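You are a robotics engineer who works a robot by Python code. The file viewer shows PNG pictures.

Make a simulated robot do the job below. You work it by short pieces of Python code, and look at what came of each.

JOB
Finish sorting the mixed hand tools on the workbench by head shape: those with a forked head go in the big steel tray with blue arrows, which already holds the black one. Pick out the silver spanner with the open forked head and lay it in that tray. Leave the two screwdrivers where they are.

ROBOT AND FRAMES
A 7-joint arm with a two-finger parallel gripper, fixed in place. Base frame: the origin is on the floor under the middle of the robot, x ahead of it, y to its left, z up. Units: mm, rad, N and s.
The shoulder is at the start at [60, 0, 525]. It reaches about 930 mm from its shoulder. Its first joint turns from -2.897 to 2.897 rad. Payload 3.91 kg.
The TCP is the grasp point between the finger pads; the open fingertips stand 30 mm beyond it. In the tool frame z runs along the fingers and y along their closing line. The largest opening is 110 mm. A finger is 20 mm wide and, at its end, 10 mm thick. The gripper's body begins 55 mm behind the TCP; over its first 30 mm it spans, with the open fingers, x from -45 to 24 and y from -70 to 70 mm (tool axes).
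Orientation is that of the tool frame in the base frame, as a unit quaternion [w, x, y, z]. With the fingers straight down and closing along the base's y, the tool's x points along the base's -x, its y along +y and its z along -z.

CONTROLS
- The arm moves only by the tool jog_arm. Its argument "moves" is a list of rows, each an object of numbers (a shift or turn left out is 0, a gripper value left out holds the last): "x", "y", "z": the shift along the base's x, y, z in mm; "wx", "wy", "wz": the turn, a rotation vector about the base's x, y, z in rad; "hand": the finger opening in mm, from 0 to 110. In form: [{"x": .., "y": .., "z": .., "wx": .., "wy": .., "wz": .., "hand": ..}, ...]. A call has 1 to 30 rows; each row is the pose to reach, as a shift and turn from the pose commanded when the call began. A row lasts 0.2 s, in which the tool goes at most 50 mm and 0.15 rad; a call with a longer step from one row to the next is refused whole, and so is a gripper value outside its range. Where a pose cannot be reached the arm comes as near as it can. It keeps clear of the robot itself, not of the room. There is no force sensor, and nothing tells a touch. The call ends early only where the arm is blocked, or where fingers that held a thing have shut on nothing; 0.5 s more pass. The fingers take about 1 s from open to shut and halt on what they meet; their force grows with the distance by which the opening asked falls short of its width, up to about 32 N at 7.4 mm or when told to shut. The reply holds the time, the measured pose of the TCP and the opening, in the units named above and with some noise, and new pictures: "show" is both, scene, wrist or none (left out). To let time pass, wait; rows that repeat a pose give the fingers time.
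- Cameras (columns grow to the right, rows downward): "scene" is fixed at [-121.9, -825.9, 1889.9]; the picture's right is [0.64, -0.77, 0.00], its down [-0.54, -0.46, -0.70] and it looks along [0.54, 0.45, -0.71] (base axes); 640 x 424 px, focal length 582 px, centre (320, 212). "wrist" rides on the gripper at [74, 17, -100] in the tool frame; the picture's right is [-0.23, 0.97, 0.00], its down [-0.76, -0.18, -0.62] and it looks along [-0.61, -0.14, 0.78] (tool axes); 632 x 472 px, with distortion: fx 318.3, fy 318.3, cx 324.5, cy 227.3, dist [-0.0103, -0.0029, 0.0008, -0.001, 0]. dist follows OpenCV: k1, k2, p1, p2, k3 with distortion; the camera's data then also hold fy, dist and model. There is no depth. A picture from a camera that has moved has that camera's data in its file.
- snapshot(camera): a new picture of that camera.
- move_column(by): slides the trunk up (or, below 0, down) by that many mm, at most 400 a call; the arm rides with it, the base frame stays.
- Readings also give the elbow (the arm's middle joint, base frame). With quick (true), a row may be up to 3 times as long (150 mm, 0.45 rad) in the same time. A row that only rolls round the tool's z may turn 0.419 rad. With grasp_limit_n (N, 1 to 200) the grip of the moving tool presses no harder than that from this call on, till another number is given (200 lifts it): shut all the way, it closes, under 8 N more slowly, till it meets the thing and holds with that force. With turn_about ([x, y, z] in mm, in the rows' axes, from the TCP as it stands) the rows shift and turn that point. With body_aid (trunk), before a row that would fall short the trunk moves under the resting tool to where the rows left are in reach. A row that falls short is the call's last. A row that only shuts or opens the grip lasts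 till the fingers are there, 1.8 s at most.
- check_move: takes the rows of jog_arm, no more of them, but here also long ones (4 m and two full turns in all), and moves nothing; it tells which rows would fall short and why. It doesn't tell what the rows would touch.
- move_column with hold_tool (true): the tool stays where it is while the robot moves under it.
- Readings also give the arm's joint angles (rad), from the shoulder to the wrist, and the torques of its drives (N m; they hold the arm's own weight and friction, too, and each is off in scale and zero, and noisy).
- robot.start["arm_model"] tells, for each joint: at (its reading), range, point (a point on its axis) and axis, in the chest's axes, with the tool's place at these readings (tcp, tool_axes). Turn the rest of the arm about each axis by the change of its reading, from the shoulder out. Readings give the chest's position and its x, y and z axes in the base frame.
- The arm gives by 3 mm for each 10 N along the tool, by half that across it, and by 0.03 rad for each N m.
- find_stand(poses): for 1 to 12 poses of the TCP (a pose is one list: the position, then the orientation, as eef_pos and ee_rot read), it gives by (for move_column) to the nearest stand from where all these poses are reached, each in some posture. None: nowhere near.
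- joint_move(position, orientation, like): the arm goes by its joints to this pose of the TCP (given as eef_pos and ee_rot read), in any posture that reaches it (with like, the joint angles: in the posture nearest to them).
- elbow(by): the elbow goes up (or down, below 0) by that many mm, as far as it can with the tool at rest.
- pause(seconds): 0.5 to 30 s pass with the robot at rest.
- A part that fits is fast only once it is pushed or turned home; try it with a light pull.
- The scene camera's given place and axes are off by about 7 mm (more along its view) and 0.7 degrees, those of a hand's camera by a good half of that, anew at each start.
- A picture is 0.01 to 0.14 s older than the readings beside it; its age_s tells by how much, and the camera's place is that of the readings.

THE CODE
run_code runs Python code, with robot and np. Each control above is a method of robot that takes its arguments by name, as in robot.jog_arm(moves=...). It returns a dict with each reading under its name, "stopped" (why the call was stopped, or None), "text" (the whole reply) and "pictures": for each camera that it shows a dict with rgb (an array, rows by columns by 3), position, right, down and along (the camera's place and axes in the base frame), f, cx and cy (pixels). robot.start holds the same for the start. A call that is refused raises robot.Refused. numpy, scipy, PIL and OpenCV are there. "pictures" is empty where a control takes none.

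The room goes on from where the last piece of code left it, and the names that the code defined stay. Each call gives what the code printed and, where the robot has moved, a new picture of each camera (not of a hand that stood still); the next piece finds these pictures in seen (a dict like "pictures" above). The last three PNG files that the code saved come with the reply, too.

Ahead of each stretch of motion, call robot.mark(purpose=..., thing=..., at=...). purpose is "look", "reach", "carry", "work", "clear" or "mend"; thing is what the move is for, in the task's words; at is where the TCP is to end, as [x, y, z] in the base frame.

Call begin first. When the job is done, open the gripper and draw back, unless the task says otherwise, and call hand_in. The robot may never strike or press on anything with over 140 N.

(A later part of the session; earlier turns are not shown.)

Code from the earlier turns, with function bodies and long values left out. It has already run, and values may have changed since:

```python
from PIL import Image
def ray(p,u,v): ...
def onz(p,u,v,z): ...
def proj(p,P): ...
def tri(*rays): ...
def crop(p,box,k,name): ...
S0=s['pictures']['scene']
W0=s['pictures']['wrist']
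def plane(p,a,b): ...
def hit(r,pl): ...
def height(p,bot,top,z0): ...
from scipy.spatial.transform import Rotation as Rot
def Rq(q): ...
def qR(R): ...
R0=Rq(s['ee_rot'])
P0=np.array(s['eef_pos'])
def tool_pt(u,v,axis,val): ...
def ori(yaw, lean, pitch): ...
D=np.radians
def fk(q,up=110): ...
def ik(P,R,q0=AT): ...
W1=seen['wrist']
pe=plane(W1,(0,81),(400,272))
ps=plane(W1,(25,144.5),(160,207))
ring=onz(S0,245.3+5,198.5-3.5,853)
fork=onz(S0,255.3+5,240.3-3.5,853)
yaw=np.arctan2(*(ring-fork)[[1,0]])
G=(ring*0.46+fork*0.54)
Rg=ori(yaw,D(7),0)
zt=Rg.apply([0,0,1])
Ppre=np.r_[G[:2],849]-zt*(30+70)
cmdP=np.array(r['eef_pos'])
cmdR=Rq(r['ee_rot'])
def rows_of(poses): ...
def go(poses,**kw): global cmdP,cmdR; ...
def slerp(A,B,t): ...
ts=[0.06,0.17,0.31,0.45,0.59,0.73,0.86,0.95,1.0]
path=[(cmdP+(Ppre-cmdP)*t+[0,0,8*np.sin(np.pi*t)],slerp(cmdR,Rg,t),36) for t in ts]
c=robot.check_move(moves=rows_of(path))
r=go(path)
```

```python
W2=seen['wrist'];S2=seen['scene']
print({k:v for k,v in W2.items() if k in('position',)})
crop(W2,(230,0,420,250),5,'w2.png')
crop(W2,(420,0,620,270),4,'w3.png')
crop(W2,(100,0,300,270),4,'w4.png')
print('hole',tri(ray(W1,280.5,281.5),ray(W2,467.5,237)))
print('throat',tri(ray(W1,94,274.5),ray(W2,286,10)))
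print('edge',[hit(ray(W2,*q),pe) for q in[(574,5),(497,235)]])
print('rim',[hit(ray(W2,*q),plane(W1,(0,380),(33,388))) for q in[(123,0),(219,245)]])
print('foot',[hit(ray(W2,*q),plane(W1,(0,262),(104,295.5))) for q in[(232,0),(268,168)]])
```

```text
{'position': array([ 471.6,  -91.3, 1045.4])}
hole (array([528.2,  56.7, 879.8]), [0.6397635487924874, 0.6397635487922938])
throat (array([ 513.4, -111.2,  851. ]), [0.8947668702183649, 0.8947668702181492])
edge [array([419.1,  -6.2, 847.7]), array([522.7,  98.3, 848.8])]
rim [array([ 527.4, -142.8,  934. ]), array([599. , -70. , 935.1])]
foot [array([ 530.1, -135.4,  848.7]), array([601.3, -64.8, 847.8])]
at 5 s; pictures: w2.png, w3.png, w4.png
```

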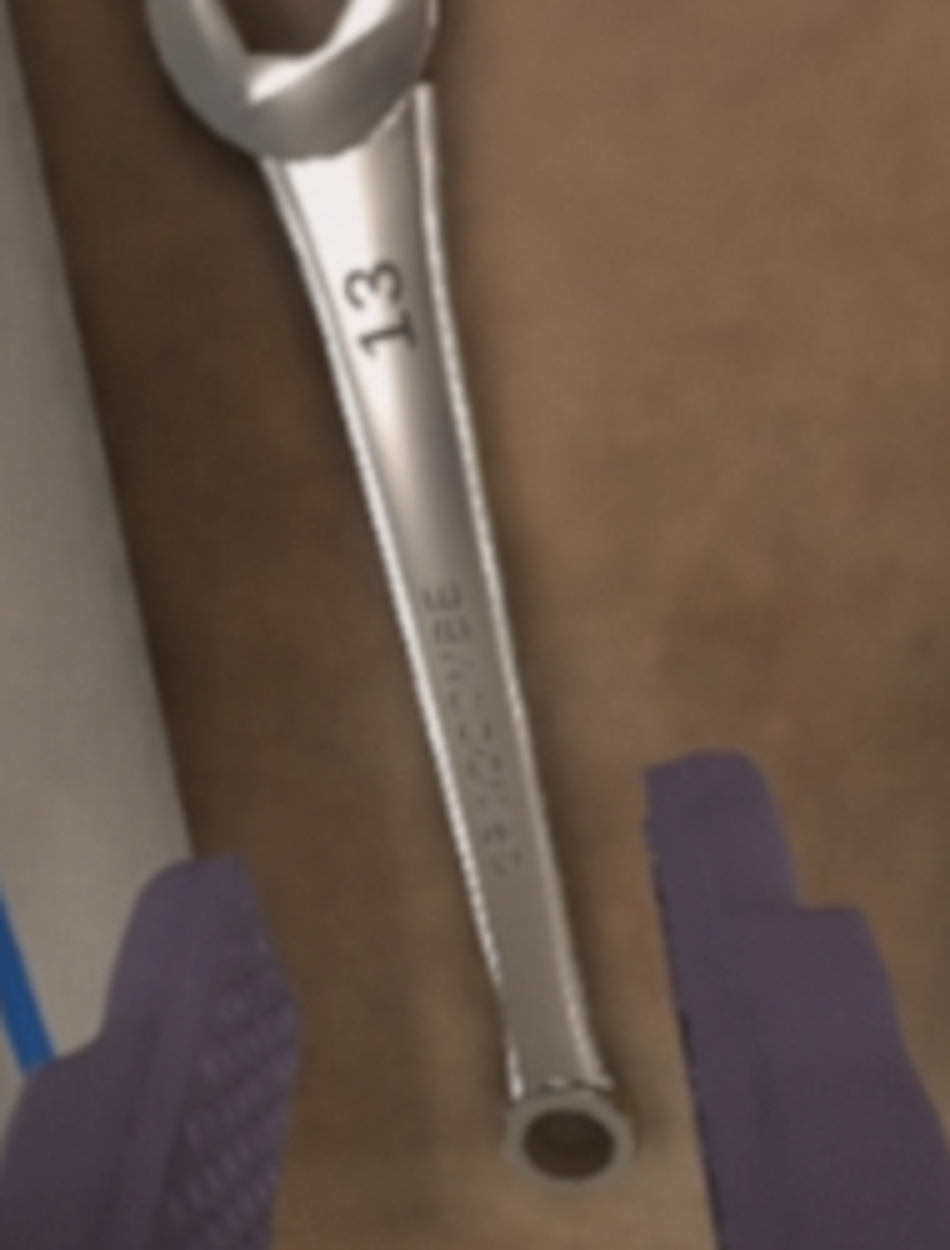

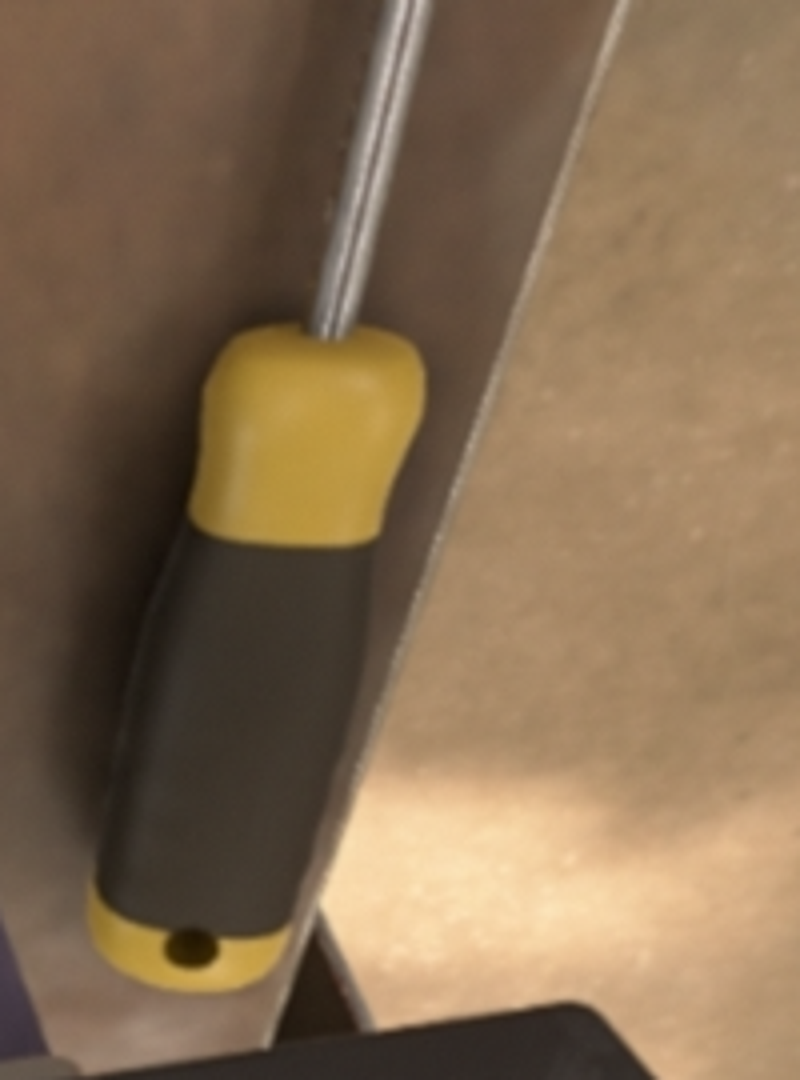

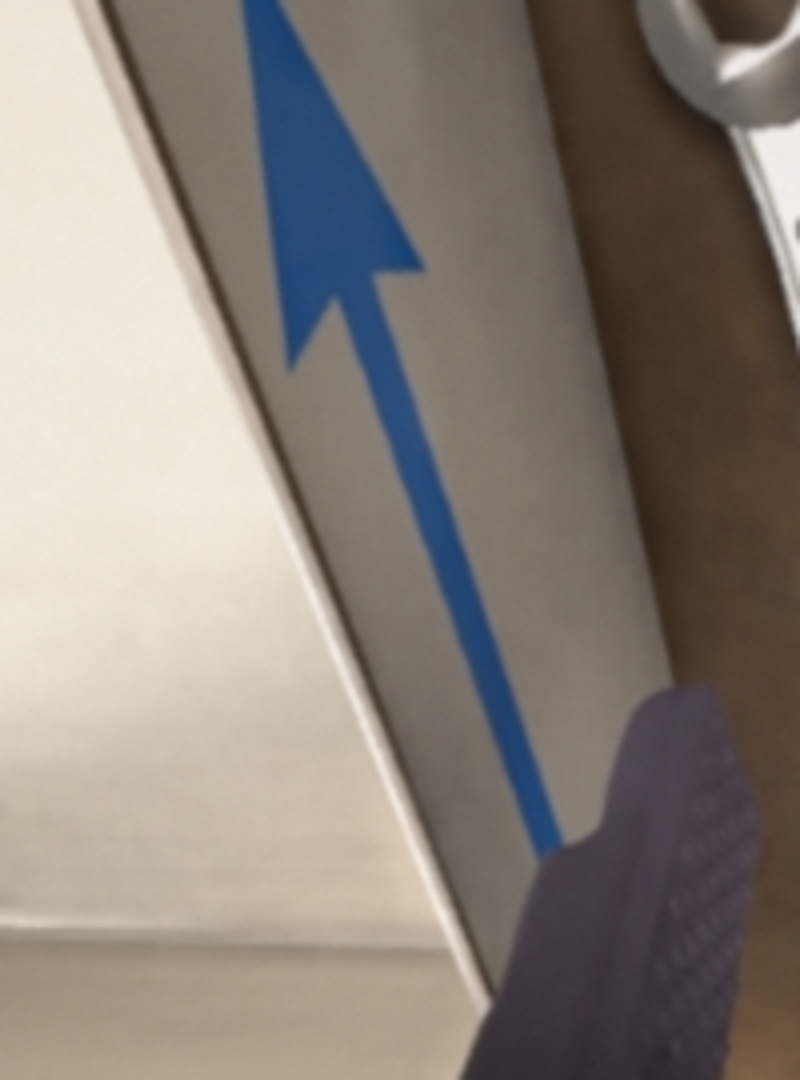

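```python
Rm=Rq(r['ee_rot']);Pm=np.array(r['eef_pos'])
print('tips pred',[proj(W2,Pm+Rm.apply([10,y,30])) for y in(-17.65,17.65)],'seen (278,171),(359,154)')
du=3.2
pts=[]
for (l,rr,v) in[(318,448,300),(367,488,500),(420,526,700),(470,562,900),(505,634,1140)]:
    a=onz(W2,230+l/5-0.5+du,v/5-0.5,852);b=onz(W2,230+rr/5-0.5+du,v/5-0.5,852);pts.append((a+b)/2);print(pts[-1],np.linalg.norm(a-b))
pts=np.array(pts);ax=pts[3]-pts[0];ax/=np.linalg.norm(ax);yaw=np.arctan2(ax[1],ax[0]);print(np.degrees(yaw))
tipf=onz(W1,73+du,271,852);ringe=onz(W2,344+du,238,853);print(tipf,ringe,(ringe-tipf)@ax)
mid=(tipf+ringe)/2;G=pts[1]+ax*((mid-pts[1])@ax-2);print('G',G)
Rg=ori(yaw,D(4.5),0);zt=Rg.apply([0,0,1]);Pg=np.r_[G[:2],849.7]-30*zt;print('Pg',Pg)
for c in([24,-54,-55],[24,-45,-55],[-45,-54,-55],[15,-27,-44]):
    Q=Pg+Rg.apply(c);print(c,Q,'to rim',(668-(Q[0]-Q[1]))/2**.5)
rs=[robot.snapshot(camera='wrist') for _ in range(4)]
print([x.get('eef_pos') for x in rs],[x['pictures']['wrist']['position'] for x in rs])
```

```text
tips pred [array([283.4, 166.3]), array([359.4, 149.9])] seen (278,171),(359,154)
[524.1 -87.1 852. ] 14.68735155067854
[537.6 -69.4 852. ] 14.666997055368423
[553.2 -48.7 852. ] 13.864434166972137
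[571.7 -24.6 852. ] 13.079283349076462
[598.7  10.9 852. ] 20.48854161773131
52.70769730419593
[ 504.4 -122.3  852. ] [605.8  18.3 853. ] 173.2841403022115
G [551.2 -51.5 852. ]
Pg [549.3 -50.1 879.6]
[24, -54, -55] [574.2 -99.2 938.7] to rim -3.81222152598448
[24, -45, -55] [567.1 -93.8 938. ] to rim 5.0789718549634175
[-45, -54, -55] [616.  -44.3 938.7] to rim 5.442011289318919
[15, -27, -44] [558.9 -76.2 925.6] to rim 23.213179902036646
[None, None, None, None] [array([ 471.6,  -91.3, 1045.4]), array([ 471.6,  -91.3, 1045.4]), array([ 471.6,  -91.3, 1045.4]), array([ 471.6,  -91.3, 1045.4])]
at 5 s; pictures: none, as the robot has not moved
```

```python
def camR(p): return Rot.from_matrix(np.c_[p['right'],p['down'],p['along']])
Rc=R0.inv()*camR(W0);tc=R0.inv().apply(W0['position']-P0);print(tc)
def tcp_of(p):
    R=camR(p)*Rc.inv();return p['position']-R.apply(tc),R
Pn,Rn=tcp_of(W2);print(Pn,Pm,np.degrees((Rn*Rm.inv()).as_rotvec()),tcp_of(W1)[0])
print([proj(W2,Pn+Rn.apply([10,y,30])) for y in(-17.65,17.65)])
print('cmd if from start pose',Ppre-np.array([434.4,113.7,941.4])+P0+[0,0,110])
crop(W2,(240,135,420,225),7,'w2.png')
a=Image.fromarray(W0['rgb']);im=Image.new('RGB',(1260,630));im.paste(a.crop((150,160,240,250)).resize((630,630),Image.BICUBIC),(0,0));im.paste(a.crop((425,115,515,205)).resize((630,630),Image.BICUBIC),(630,0));im.save('w3.png')
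```

```text
[ 74.   16.5 -99.6]
[538.2 -48.1 948.6] [537.7 -49.  946.5] [ 0.2  0.  -0. ] [434.5 113.  940.4]
[array([283.6, 170.4]), array([360.2, 154.2])]
cmd if from start pose [539.4 -47.9 947.4]
at 5 s; pictures: w2.png, w3.png
```

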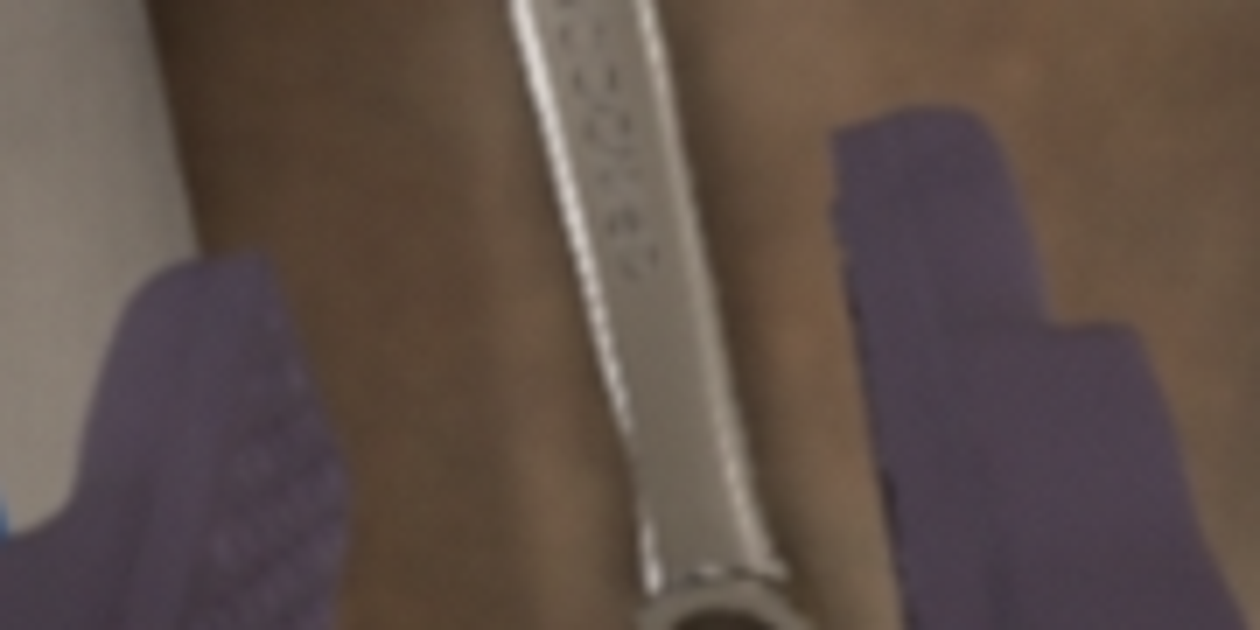

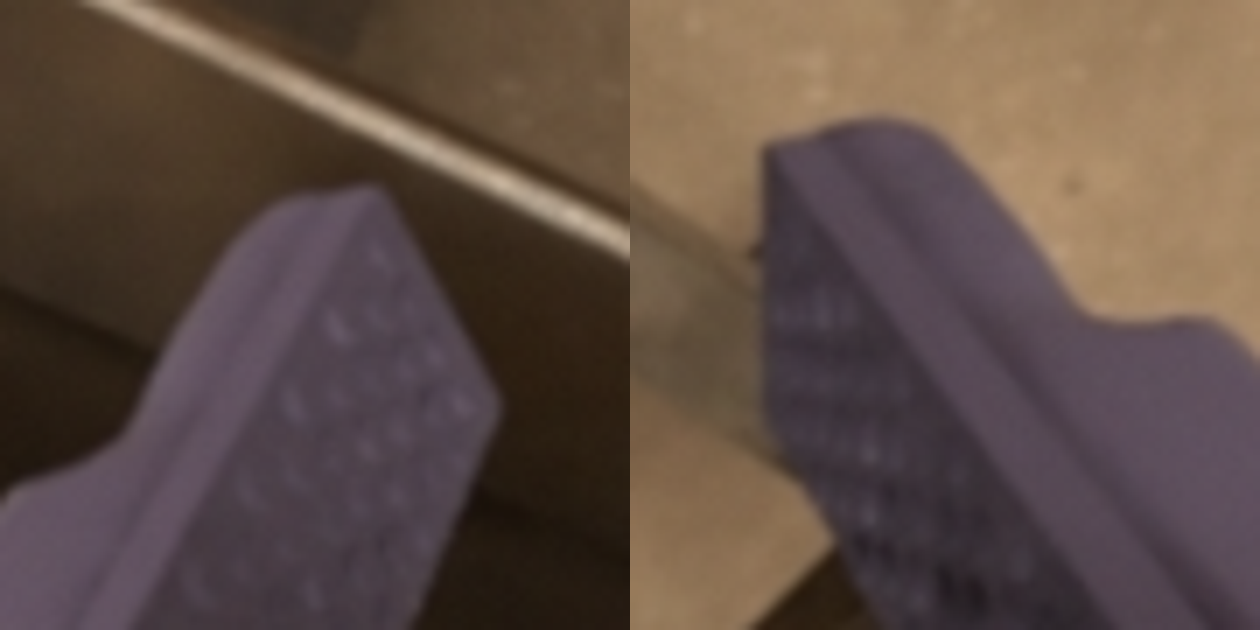

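```python
cmdP=np.array([538.5,-48.3,947.5])
robot.mark(purpose="reach",thing="silver spanner",at=Pg.tolist())
r=go([(cmdP+(Pg-cmdP)*t,slerp(cmdR,Rg,t),27) for t in[0.15,0.4,0.65,0.84,0.95,1.0]],show='wrist')
print(tcp_of(r['pictures']['wrist'])[0])
crop(r['pictures']['wrist'],(230,110,420,240),6,'w2.png')
```

```text
time_s: 6.2
eef_pos: [550.2, -50.4, 881.2]
ee_rot: [0.019, -0.444, 0.895, -0.034]
opening: 27.0
joint angles: [-0.131, 0.305, -0.328, 1.08, 0.068, 1.7, -1.087]
joint torques: [2.22, -11.51, -1.99, -4.22, -0.16, -0.12, -0.09]
elbow: [204.5, 9.5, 982.7]
joints allow a turn about the tool's z of: [4.538, -1.92]
trunk travel left (down, up): [-190.0, 0.0]
chest position: [0.6, 1.0, 635.9]
chest axes: [[1.0, 0.0, -0.0018], [0.0, 1.0, -0.0011], [0.0018, 0.0011, 1.0]] 
stopped None err [ 0.9 -0.3  1.6] [ 0.2 -0.1  0.1]
[549.5 -48.5 881.2]
at 6 s; pictures: scene, wrist, w2.png
```

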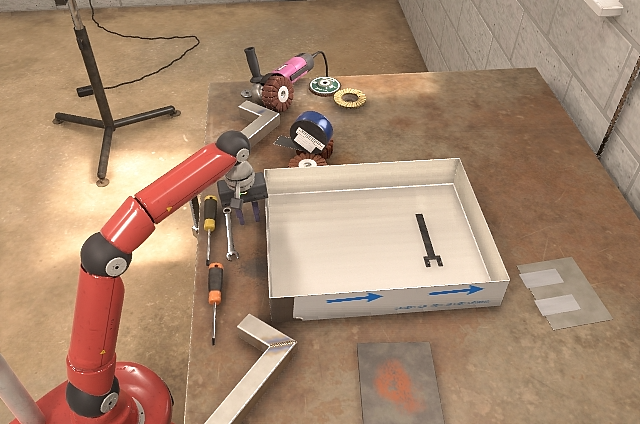

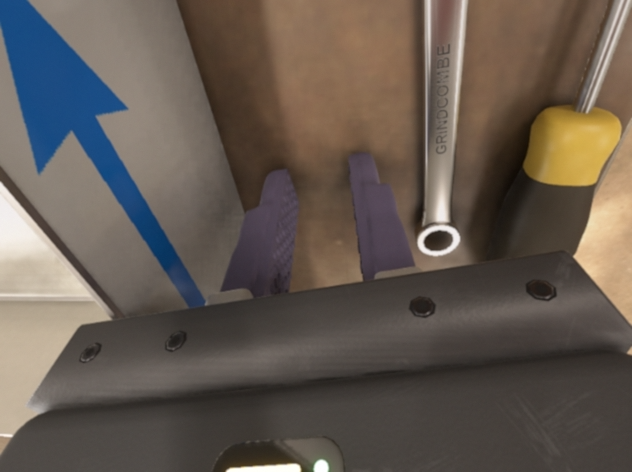

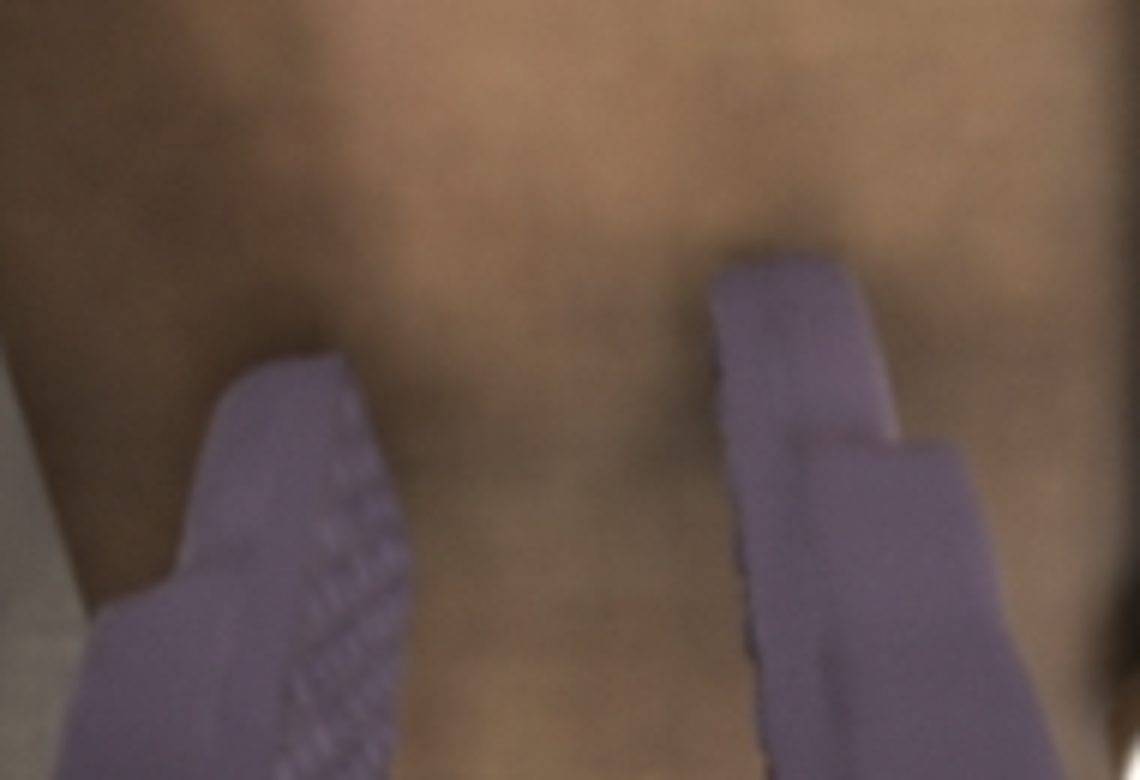

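```python
W3=seen['wrist'];S3=seen['scene']
W3b=robot.snapshot(camera='wrist')['pictures']['wrist'];S3b=robot.snapshot(camera='scene')['pictures']['scene']
print(tcp_of(W3)[0],tcp_of(W3b)[0],np.abs(W3b['rgb'].astype(int)-W3['rgb']).mean())
crop(W3b,(380,0,632,270),4,'w2.png')
im=Image.new('RGB',(1400,1260))
for i,p in enumerate([S0,S3b]): im.paste(Image.fromarray(p['rgb']).crop((185,170,285,350)).resize((700,1260),Image.BICUBIC),(700*i,0))
im.save('s2.png')
```

```text
[549.5 -48.5 881.2] [549.5 -48.5 881.2] 5.73062379317743
at 6 s; pictures: w2.png, s2.png
```

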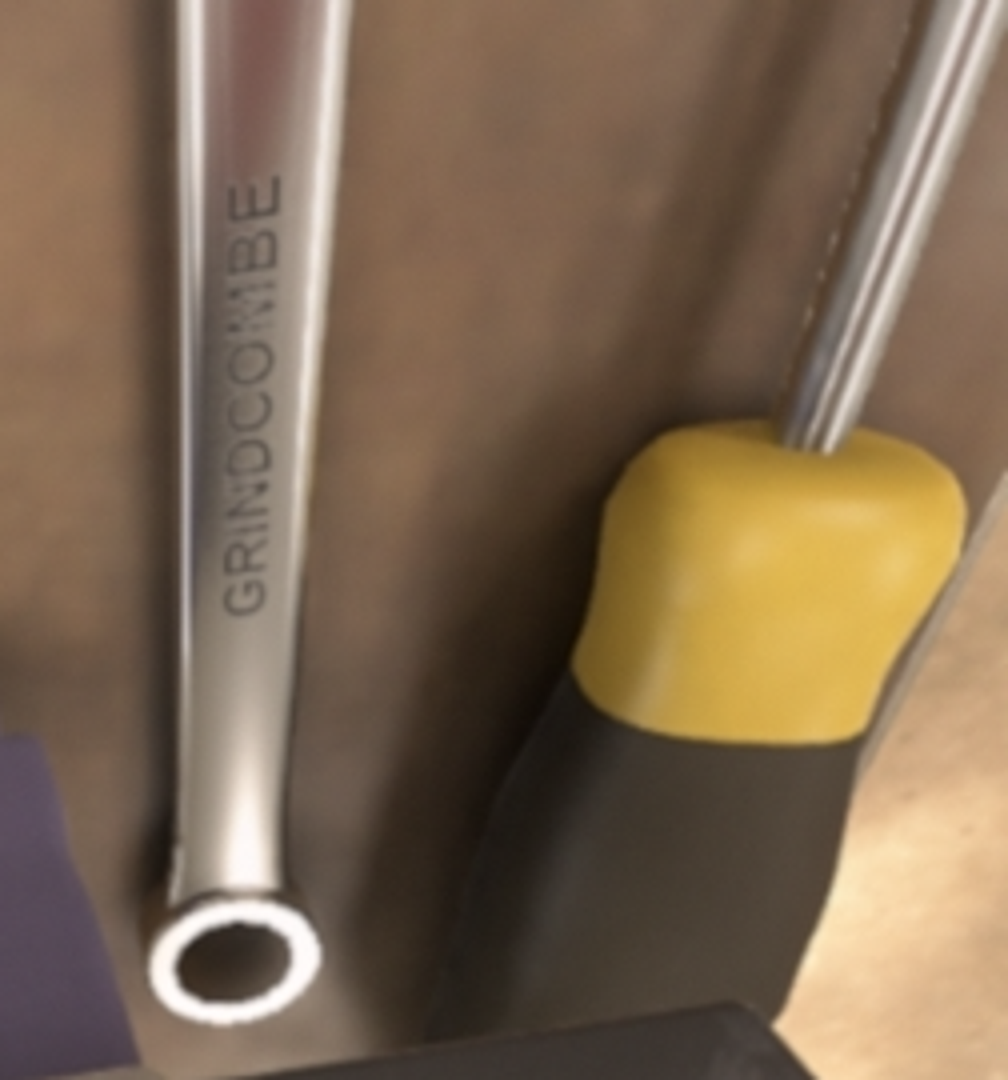

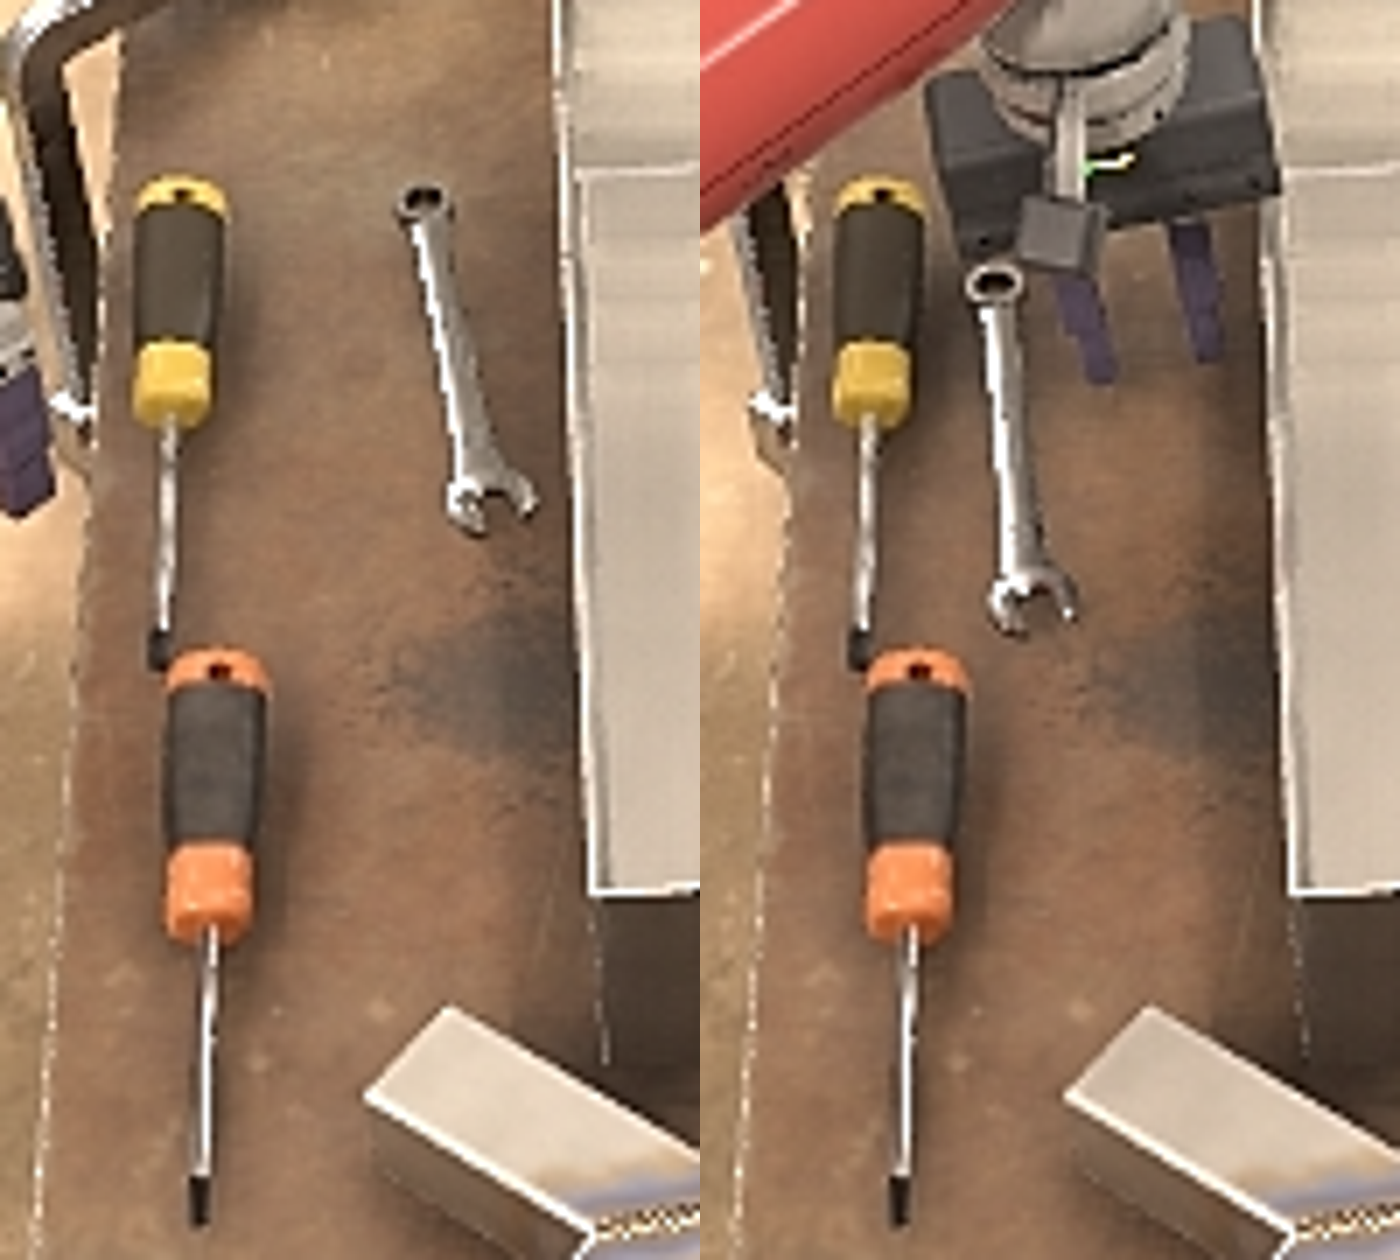

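```python
pts=[]
for (l,rr,v) in[(176,352,10),(178,336,200),(179,320,400),(179,300,600),(178,286,800),(148,322,958)]:
    a=onz(W3b,380+l/4-0.4+du,v/4-0.4,852);b=onz(W3b,380+rr/4-0.4+du,v/4-0.4,852);pts.append((a+b)/2);print(pts[-1],np.linalg.norm(a-b))
pts=np.array(pts);ax=pts[4]-pts[0];ax/=np.linalg.norm(ax);yaw=np.arctan2(ax[1],ax[0]);print(np.degrees(yaw))
ring=onz(S3b,185+295/7-.5+5,170+283/7-.5-3.5,853);fork=onz(S3b,185+333/7-.5+5,170+590/7-.5-3.5,853);print(ring,fork)
ringw=onz(W3b,380+235/4+du,958/4,856);print(ringw)
G=pts[1]+ax*((ringw-pts[1])@ax-78);print('G',G)
print('edge',[hit(ray(W3b,*q),pe) for q in[(631,119),(597,186)]])
print('foot',[hit(ray(W3b,*q),plane(W1,(0,262),(104,295.5))) for q in[(177,0),(244,208)]])
print('handle',[onz(W3b,380+u/4,v/4,862) for u,v in[(660,435),(605,510)]], 'shaft',onz(W3b,380+950/4,20/4,860))
for P,l in[([525,-270,882],0),([525,-270,882],2),([540,-250,882],0),([525,-270,920],8),([525,-270,980],24),([480,-70,930],2),([480,-70,985],12)]:
    q,e=ik(np.array(P),ori(yaw,D(l),0));print(P,l,np.round(q,2).tolist(),round(e,1))
```

```text
[472.7 -63.6 852. ] 13.940311720694316
[481.6 -52.9 852. ] 13.513928664048864
[492.6 -39.5 852. ] 13.177042833683528
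[506.  -23.5 852. ] 12.474893285620045
[522.4  -3.5 852. ] 12.42217239170797
[537.5  16.7 852. ] 22.015813206931004
50.4507940508809
[538.   18.4 853. ] [443.7 -97.6 853. ]
[535.9  13.7 856. ]
G [486.6 -46.8 852. ]
edge [array([449.4,  23.4, 847. ]), array([471.6,  45.6, 847.1])]
foot [array([ 531.1, -134.1,  848.8]), array([594. , -70.5, 848.6])]
handle [array([471.3, -15.3, 862. ]), array([477.9, -12.5, 862. ])] shaft [441.8 -27.5 860. ]
[525, -270, 882] 0 [0.4, 0.55, -0.31, 0.7, 0.17, 1.91, -1.48] 0.0
[525, -270, 882] 2 [0.38, 0.51, -0.31, 0.75, 0.16, 1.85, -1.48] 0.0
[540, -250, 882] 0 [0.36, 0.57, -0.31, 0.66, 0.18, 1.93, -1.44] 0.0
[525, -270, 920] 8 [0.39, 0.5, -0.31, 0.66, 0.15, 1.86, -1.48] 0.0
[525, -270, 980] 24 [0.34, 0.37, -0.31, 0.72, 0.08, 1.65, -1.46] 0.0
[480, -70, 930] 2 [-0.08, 0.18, -0.31, 1.1, 0.04, 1.84, -1.09] 0.0
[480, -70, 985] 12 [-0.12, 0.17, -0.31, 0.95, -0.05, 1.85, -1.08] 0.0
at 6 s; pictures: none, as the robot has not moved
```

```python
G=pts[1]+ax*((ringw-pts[1])@ax-83)
Rg=ori(yaw,D(0.5),0);Pg=np.r_[G[:2],849]-30*Rg.apply([0,0,1])
cmdP=np.array([549.7,-49.7,880.7])
path=[]
for t,z in[(0,890),(0.06,902),(0.3,908),(0.62,909),(0.9,906),(1,897),(1,886),(1,879)]:
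    P=cmdP+(Pg-cmdP)*t;P[2]=z;path.append((P,slerp(cmdR,Rg,t),27))
robot.mark(purpose="mend",thing="silver spanner",at=Pg.tolist())
r=go(path,show='wrist')
print(tcp_of(r['pictures']['wrist'])[0])
crop(r['pictures']['wrist'],(230,110,420,240),6,'w2.png')
```

```text
time_s: 8.1
eef_pos: [482.9, -52.2, 880.3]
ee_rot: [0.003, -0.427, 0.904, -0.005]
opening: 26.4
joint angles: [-0.148, 0.131, -0.318, 1.311, 0.038, 1.695, -1.042]
joint torques: [0.76, -8.13, -0.8, -5.3, 0.03, 0.37, 0.01]
elbow: [142.9, 2.3, 1001.2]
joints allow a turn about the tool's z of: [4.014, -1.92]
trunk travel left (down, up): [-190.0, 0.0]
chest position: [0.4, 0.9, 635.9]
chest axes: [[1.0, 0.0, -0.0014], [0.0, 1.0, -0.0009], [0.0014, 0.0009, 1.0]] 
stopped None err [-0.3 -1.7  1.3] [-0.1 -0.2  0.1]
[482.4 -50.  880.1]
at 8 s; pictures: scene, wrist, w2.png
```

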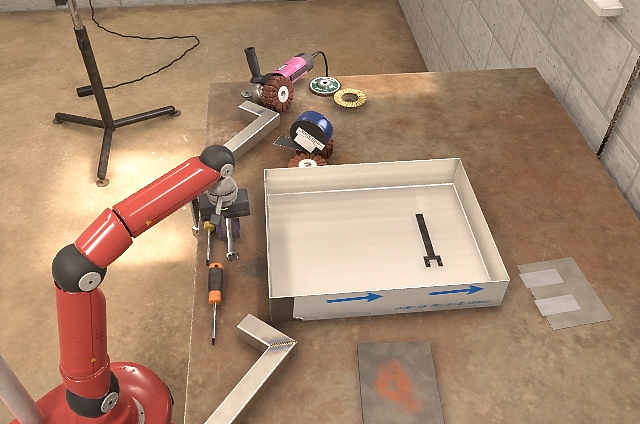

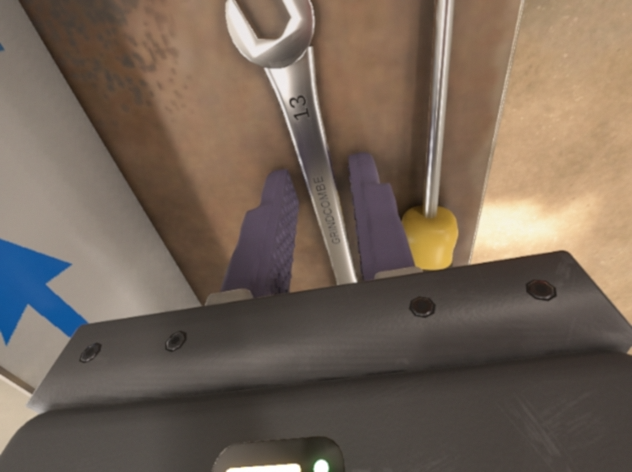

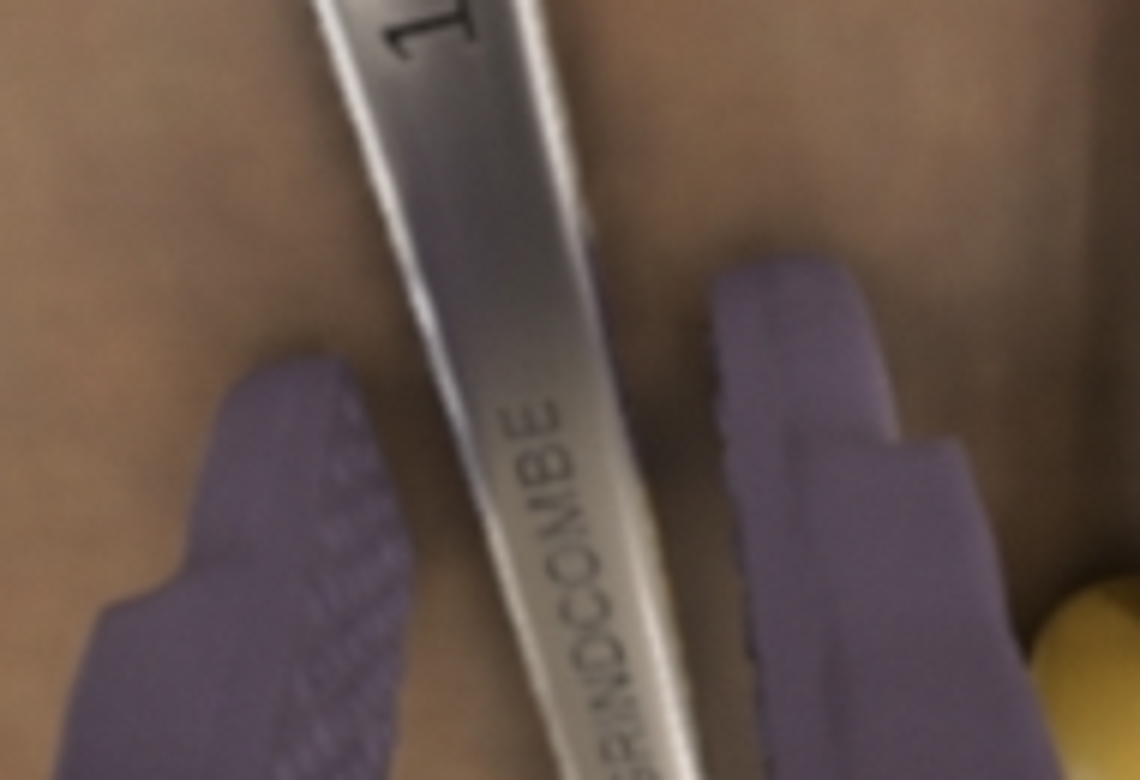

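```python
W4=seen['wrist']
cmdP=np.array([482.9,-50.8,880.0])
Pg=cmdP+[0,0,-1.2]
robot.mark(purpose="reach",thing="silver spanner",at=Pg.tolist())
r=go([(Pg,Rg,27),(Pg,Rg,0)],show='wrist')
print(tcp_of(r['pictures']['wrist'])[0])
crop(r['pictures']['wrist'],(230,110,420,240),6,'w2.png')
```

```text
time_s: 8.7
eef_pos: [479.9, -50.5, 879.6]
ee_rot: [0.001, -0.427, 0.904, -0.002]
opening: 13.1
joint angles: [-0.148, 0.133, -0.316, 1.311, 0.04, 1.7, -1.04]
joint torques: [2.71, -6.83, -2.19, -4.75, -0.35, -0.66, -0.04]
elbow: [145.3, -1.0, 1002.9]
joints allow a turn about the tool's z of: [4.014, -1.92]
trunk travel left (down, up): [-190.0, 0.0]
chest position: [-0.2, 1.2, 635.9]
chest axes: [[1.0, 0.0002, -0.0005], [-0.0002, 1.0, -0.0013], [0.0005, 0.0013, 1.0]] 
stopped None err [-3.   0.3  0.8] [0.2 0.2 0.1]
[480.8 -49.  879.2]
at 9 s; pictures: scene, wrist, w2.png
```

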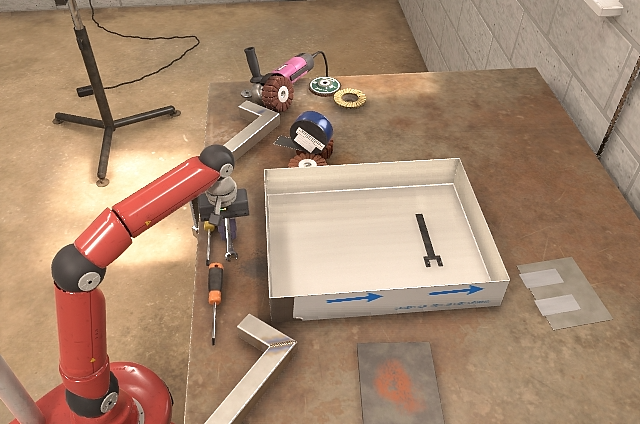

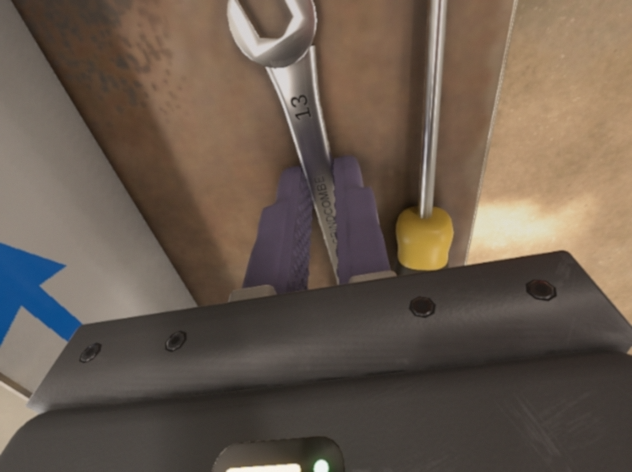

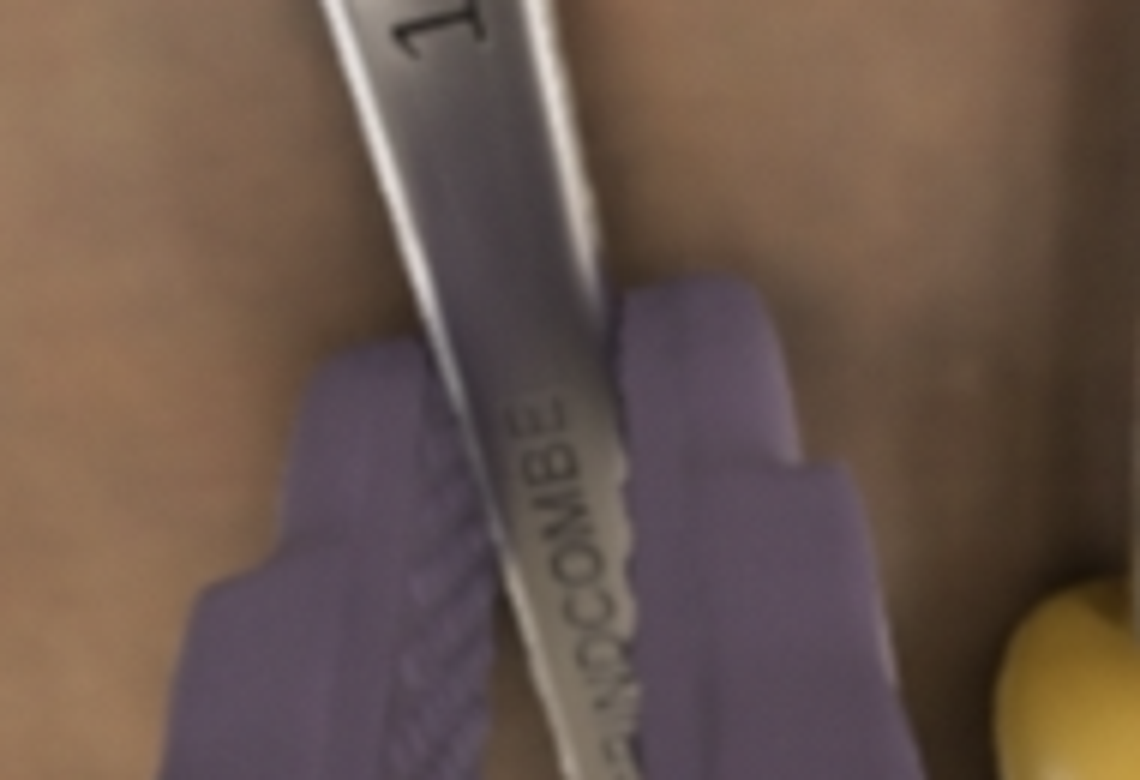

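```python
W5=seen['wrist']
wp=[(482.9,-50.8,886,.5),(482.9,-51,903,1),(483,-52,928,3.5),(484,-57,955,9),(486,-70,979,15),(490,-95,994,20),(496,-130,998,23),(503,-168,998,25),(510,-205,996,26),(517,-237,987,25),(522,-258,968,20),(524,-267,943,14),(524,-268,918,8),(524,-268,901,4),(524,-268,894,2.5)]
path=[(np.array(w[:3],float),ori(yaw,D(w[3]),0),0) for w in wp]
q=np.array(r['joint angles'])
for P,R,h in path:
    q,e=ik(P,R,q);print(np.round(q,2).tolist())
c=robot.check_move(moves=rows_of(path));print(c['text'])
if c['text'].startswith('every row is in reach'):
    robot.mark(purpose="carry",thing="silver spanner",at=[524,-268,882])
    r=go(path,show='wrist')
```

```text
[-0.15, 0.14, -0.32, 1.28, 0.04, 1.72, -1.04]
[-0.14, 0.15, -0.32, 1.21, 0.04, 1.76, -1.04]
[-0.15, 0.16, -0.32, 1.13, 0.02, 1.8, -1.04]
[-0.16, 0.15, -0.32, 1.07, -0.03, 1.8, -1.04]
[-0.16, 0.14, -0.32, 1.02, -0.09, 1.77, -1.06]
[-0.12, 0.13, -0.32, 0.99, -0.13, 1.72, -1.11]
[-0.04, 0.14, -0.32, 0.98, -0.12, 1.66, -1.18]
[0.05, 0.17, -0.32, 0.95, -0.09, 1.61, -1.26]
[0.15, 0.22, -0.32, 0.9, -0.04, 1.59, -1.34]
[0.24, 0.28, -0.32, 0.83, 0.02, 1.61, -1.4]
[0.32, 0.38, -0.32, 0.74, 0.08, 1.7, -1.45]
[0.36, 0.44, -0.32, 0.69, 0.12, 1.78, -1.47]
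[0.37, 0.49, -0.32, 0.69, 0.14, 1.84, -1.48]
[0.38, 0.51, -0.32, 0.69, 0.16, 1.88, -1.48]
[0.38, 0.52, -0.32, 0.7, 0.16, 1.89, -1.48]
every row is in reach
time_s: 12.8
eef_pos: [524.2, -269.9, 892.9]
ee_rot: [0.011, -0.426, 0.905, -0.019]
opening: 13.0
joint angles: [0.333, 0.527, -0.443, 0.709, 0.236, 1.894, -1.517]
joint torques: [0.53, -15.23, -2.3, -5.14, -0.1, -0.06, 0.07]
elbow: [259.5, -84.0, 944.1]
joints allow a turn about the tool's z of: [4.712, -1.571]
trunk travel left (down, up): [-190.0, 0.0]
chest position: [2.1, -0.3, 634.1]
chest axes: [[1.0, 0.0, -0.0024], [0.0, 1.0, 0.0004], [0.0024, -0.0004, 1.0]] 
stopped None err [ 0.2 -1.9 -1.1] [ 0.2 -0.1 -0. ]
at 13 s; pictures: scene, wrist
```

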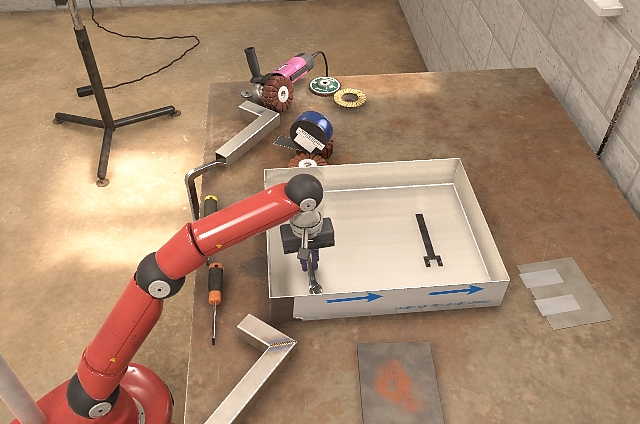

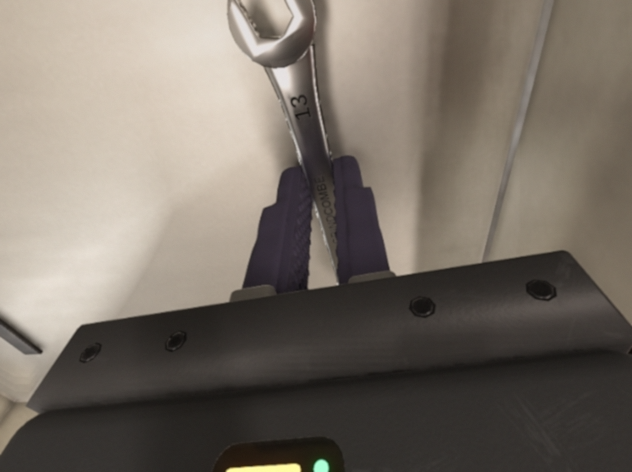

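```python
W6=seen['wrist'];print(tcp_of(W6)[0])
for z in(849,852,856,860):
    print(z,[(lambda Q:round(Q[0]-Q[1],1))(onz(W6,u+du,v,z)) for u,v in[(553,0),(486,258)]])
cmdP=(tcp_of(W6)[0]+np.array(r['eef_pos']))/2
Pp=np.r_[cmdP[:2],881.3]
robot.mark(purpose="carry",thing="silver spanner",at=Pp.tolist())
r=go([(cmdP+(Pp-cmdP)*t,slerp(cmdR,Rg,t),0) for t in(0.5,0.85,1)],show='wrist')
print(tcp_of(r['pictures']['wrist'])[0])
im=Image.new('RGB',(1280,1160))
for i,p in enumerate([W6,r['pictures']['wrist']]): im.paste(Image.fromarray(p['rgb']).crop((215,0,375,290)).resize((640,1160),Image.BICUBIC),(640*i,0))
im.save('w2.png')
```

```text
[ 523.6 -267.8  893.1]
849 [np.float64(664.4), np.float64(664.8)]
852 [np.float64(666.6), np.float64(667.1)]
856 [np.float64(669.7), np.float64(670.1)]
860 [np.float64(672.7), np.float64(673.1)]
time_s: 13.7
eef_pos: [524.2, -269.9, 883.9]
ee_rot: [0.002, -0.427, 0.904, -0.004]
opening: 13.0
joint angles: [0.337, 0.539, -0.44, 0.719, 0.236, 1.906, -1.518]
joint torques: [0.79, -12.67, -1.48, -3.66, 0.12, 0.55, 0.02]
elbow: [262.6, -88.5, 936.6]
joints allow a turn about the tool's z of: [4.712, -1.571]
trunk travel left (down, up): [-190.0, 0.0]
chest position: [1.9, -0.3, 634.2]
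chest axes: [[1.0, -0.0001, -0.002], [0.0001, 1.0, 0.0003], [0.002, -0.0003, 1.0]] 
stopped None err [ 0.3 -1.1  2.6] [ 0.  -0.   0.1]
[ 523.8 -268.   883.8]
at 14 s; pictures: scene, wrist, w2.png
```

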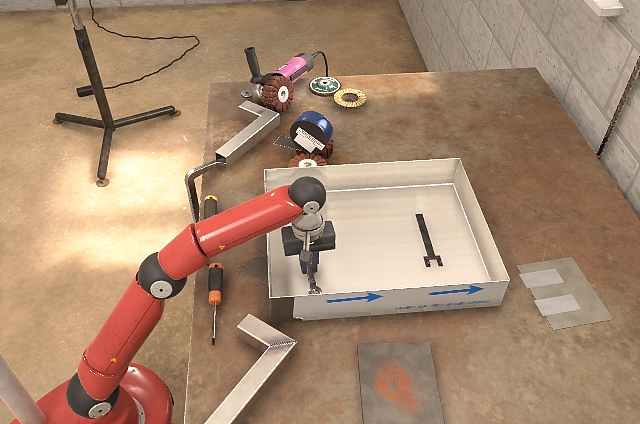

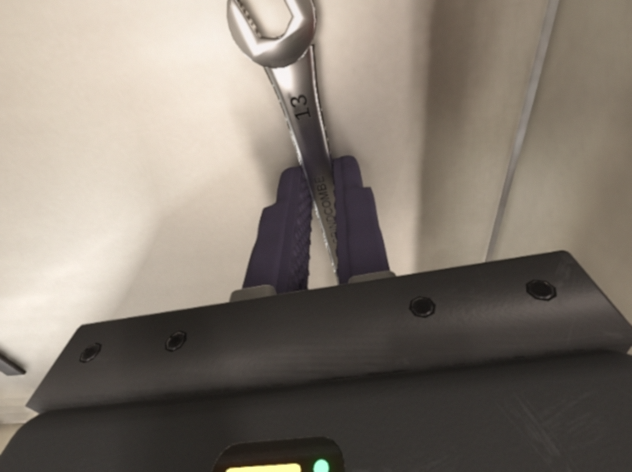

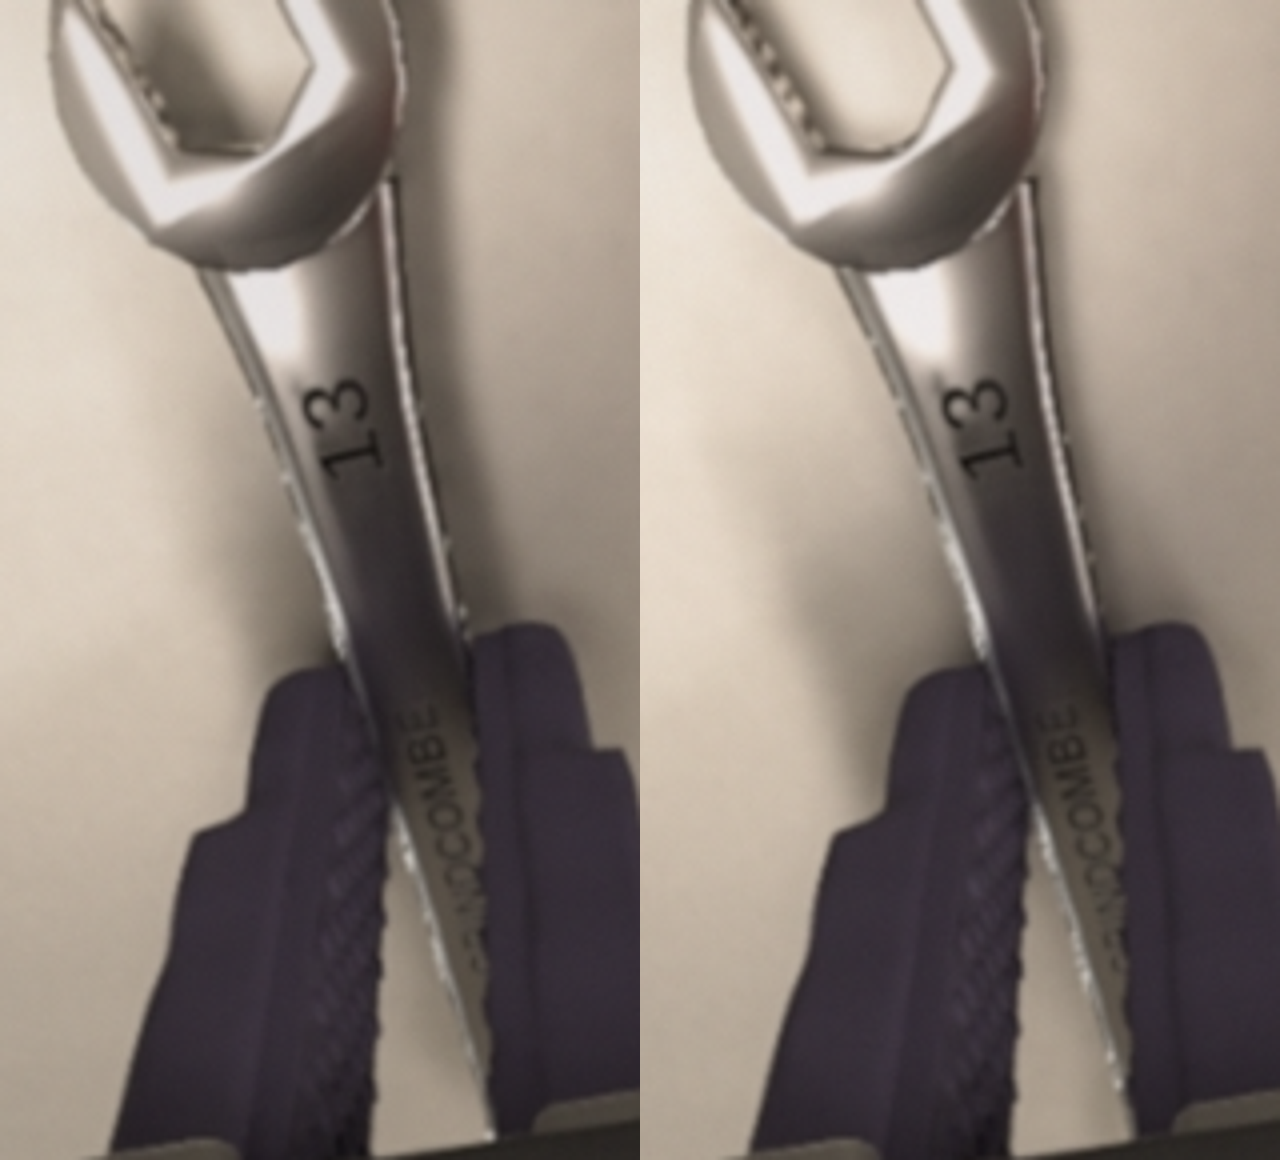

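```python
P1=cmdP+[0,0,2.5]
rel=[(P1,Rg,45),(P1,Rg,45)]
wp=[(cmdP[0],cmdP[1],895,2.5),(523,-267,916,7.5),(520,-263,943,13.5),(513,-254,970,19),(500,-236,995,22),(480,-208,1012,22),(457,-178,1020,21),(440,-156,1023,20),(432,-146,1024,19.5)]
path=rel+[(np.array(w[:3],float),ori(yaw,D(w[3]),0),45) for w in wp]
c=robot.check_move(moves=rows_of(path));print(c['text'])
if c['text'].startswith('every row is in reach'):
    robot.mark(purpose="clear",thing="silver spanner",at=[432,-146,1024])
    r=go(path,show='scene')
    Sf=r['pictures']['scene']
    im=Image.new('RGB',(1440,1000))
    for i,p in enumerate([S0,Sf]): im.paste(Image.fromarray(p['rgb']).crop((180,120,360,370)).resize((720,1000),Image.BICUBIC),(720*i,0))
    im.save('s2.png')
```

```text
every row is in reach
time_s: 16.9
eef_pos: [431.2, -148.0, 1025.1]
ee_rot: [0.072, -0.419, 0.892, -0.153]
opening: 45.2
joint angles: [-0.033, 0.059, -0.391, 0.969, -0.089, 1.794, -1.265]
joint torques: [1.52, -7.14, -1.29, -4.86, -0.08, -0.27, -0.03]
elbow: [119.6, -13.8, 1007.2]
joints allow a turn about the tool's z of: [4.189, -1.745]
trunk travel left (down, up): [-190.0, 0.0]
chest position: [0.6, 0.5, 634.9]
chest axes: [[1.0, 0.0, -0.0011], [0.0, 1.0, -0.0006], [0.0011, 0.0006, 1.0]] 
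stopped None err [-0.8 -2.   1.1] [ 0.   0.  -0.1]
at 17 s; pictures: scene, wrist, s2.png
```

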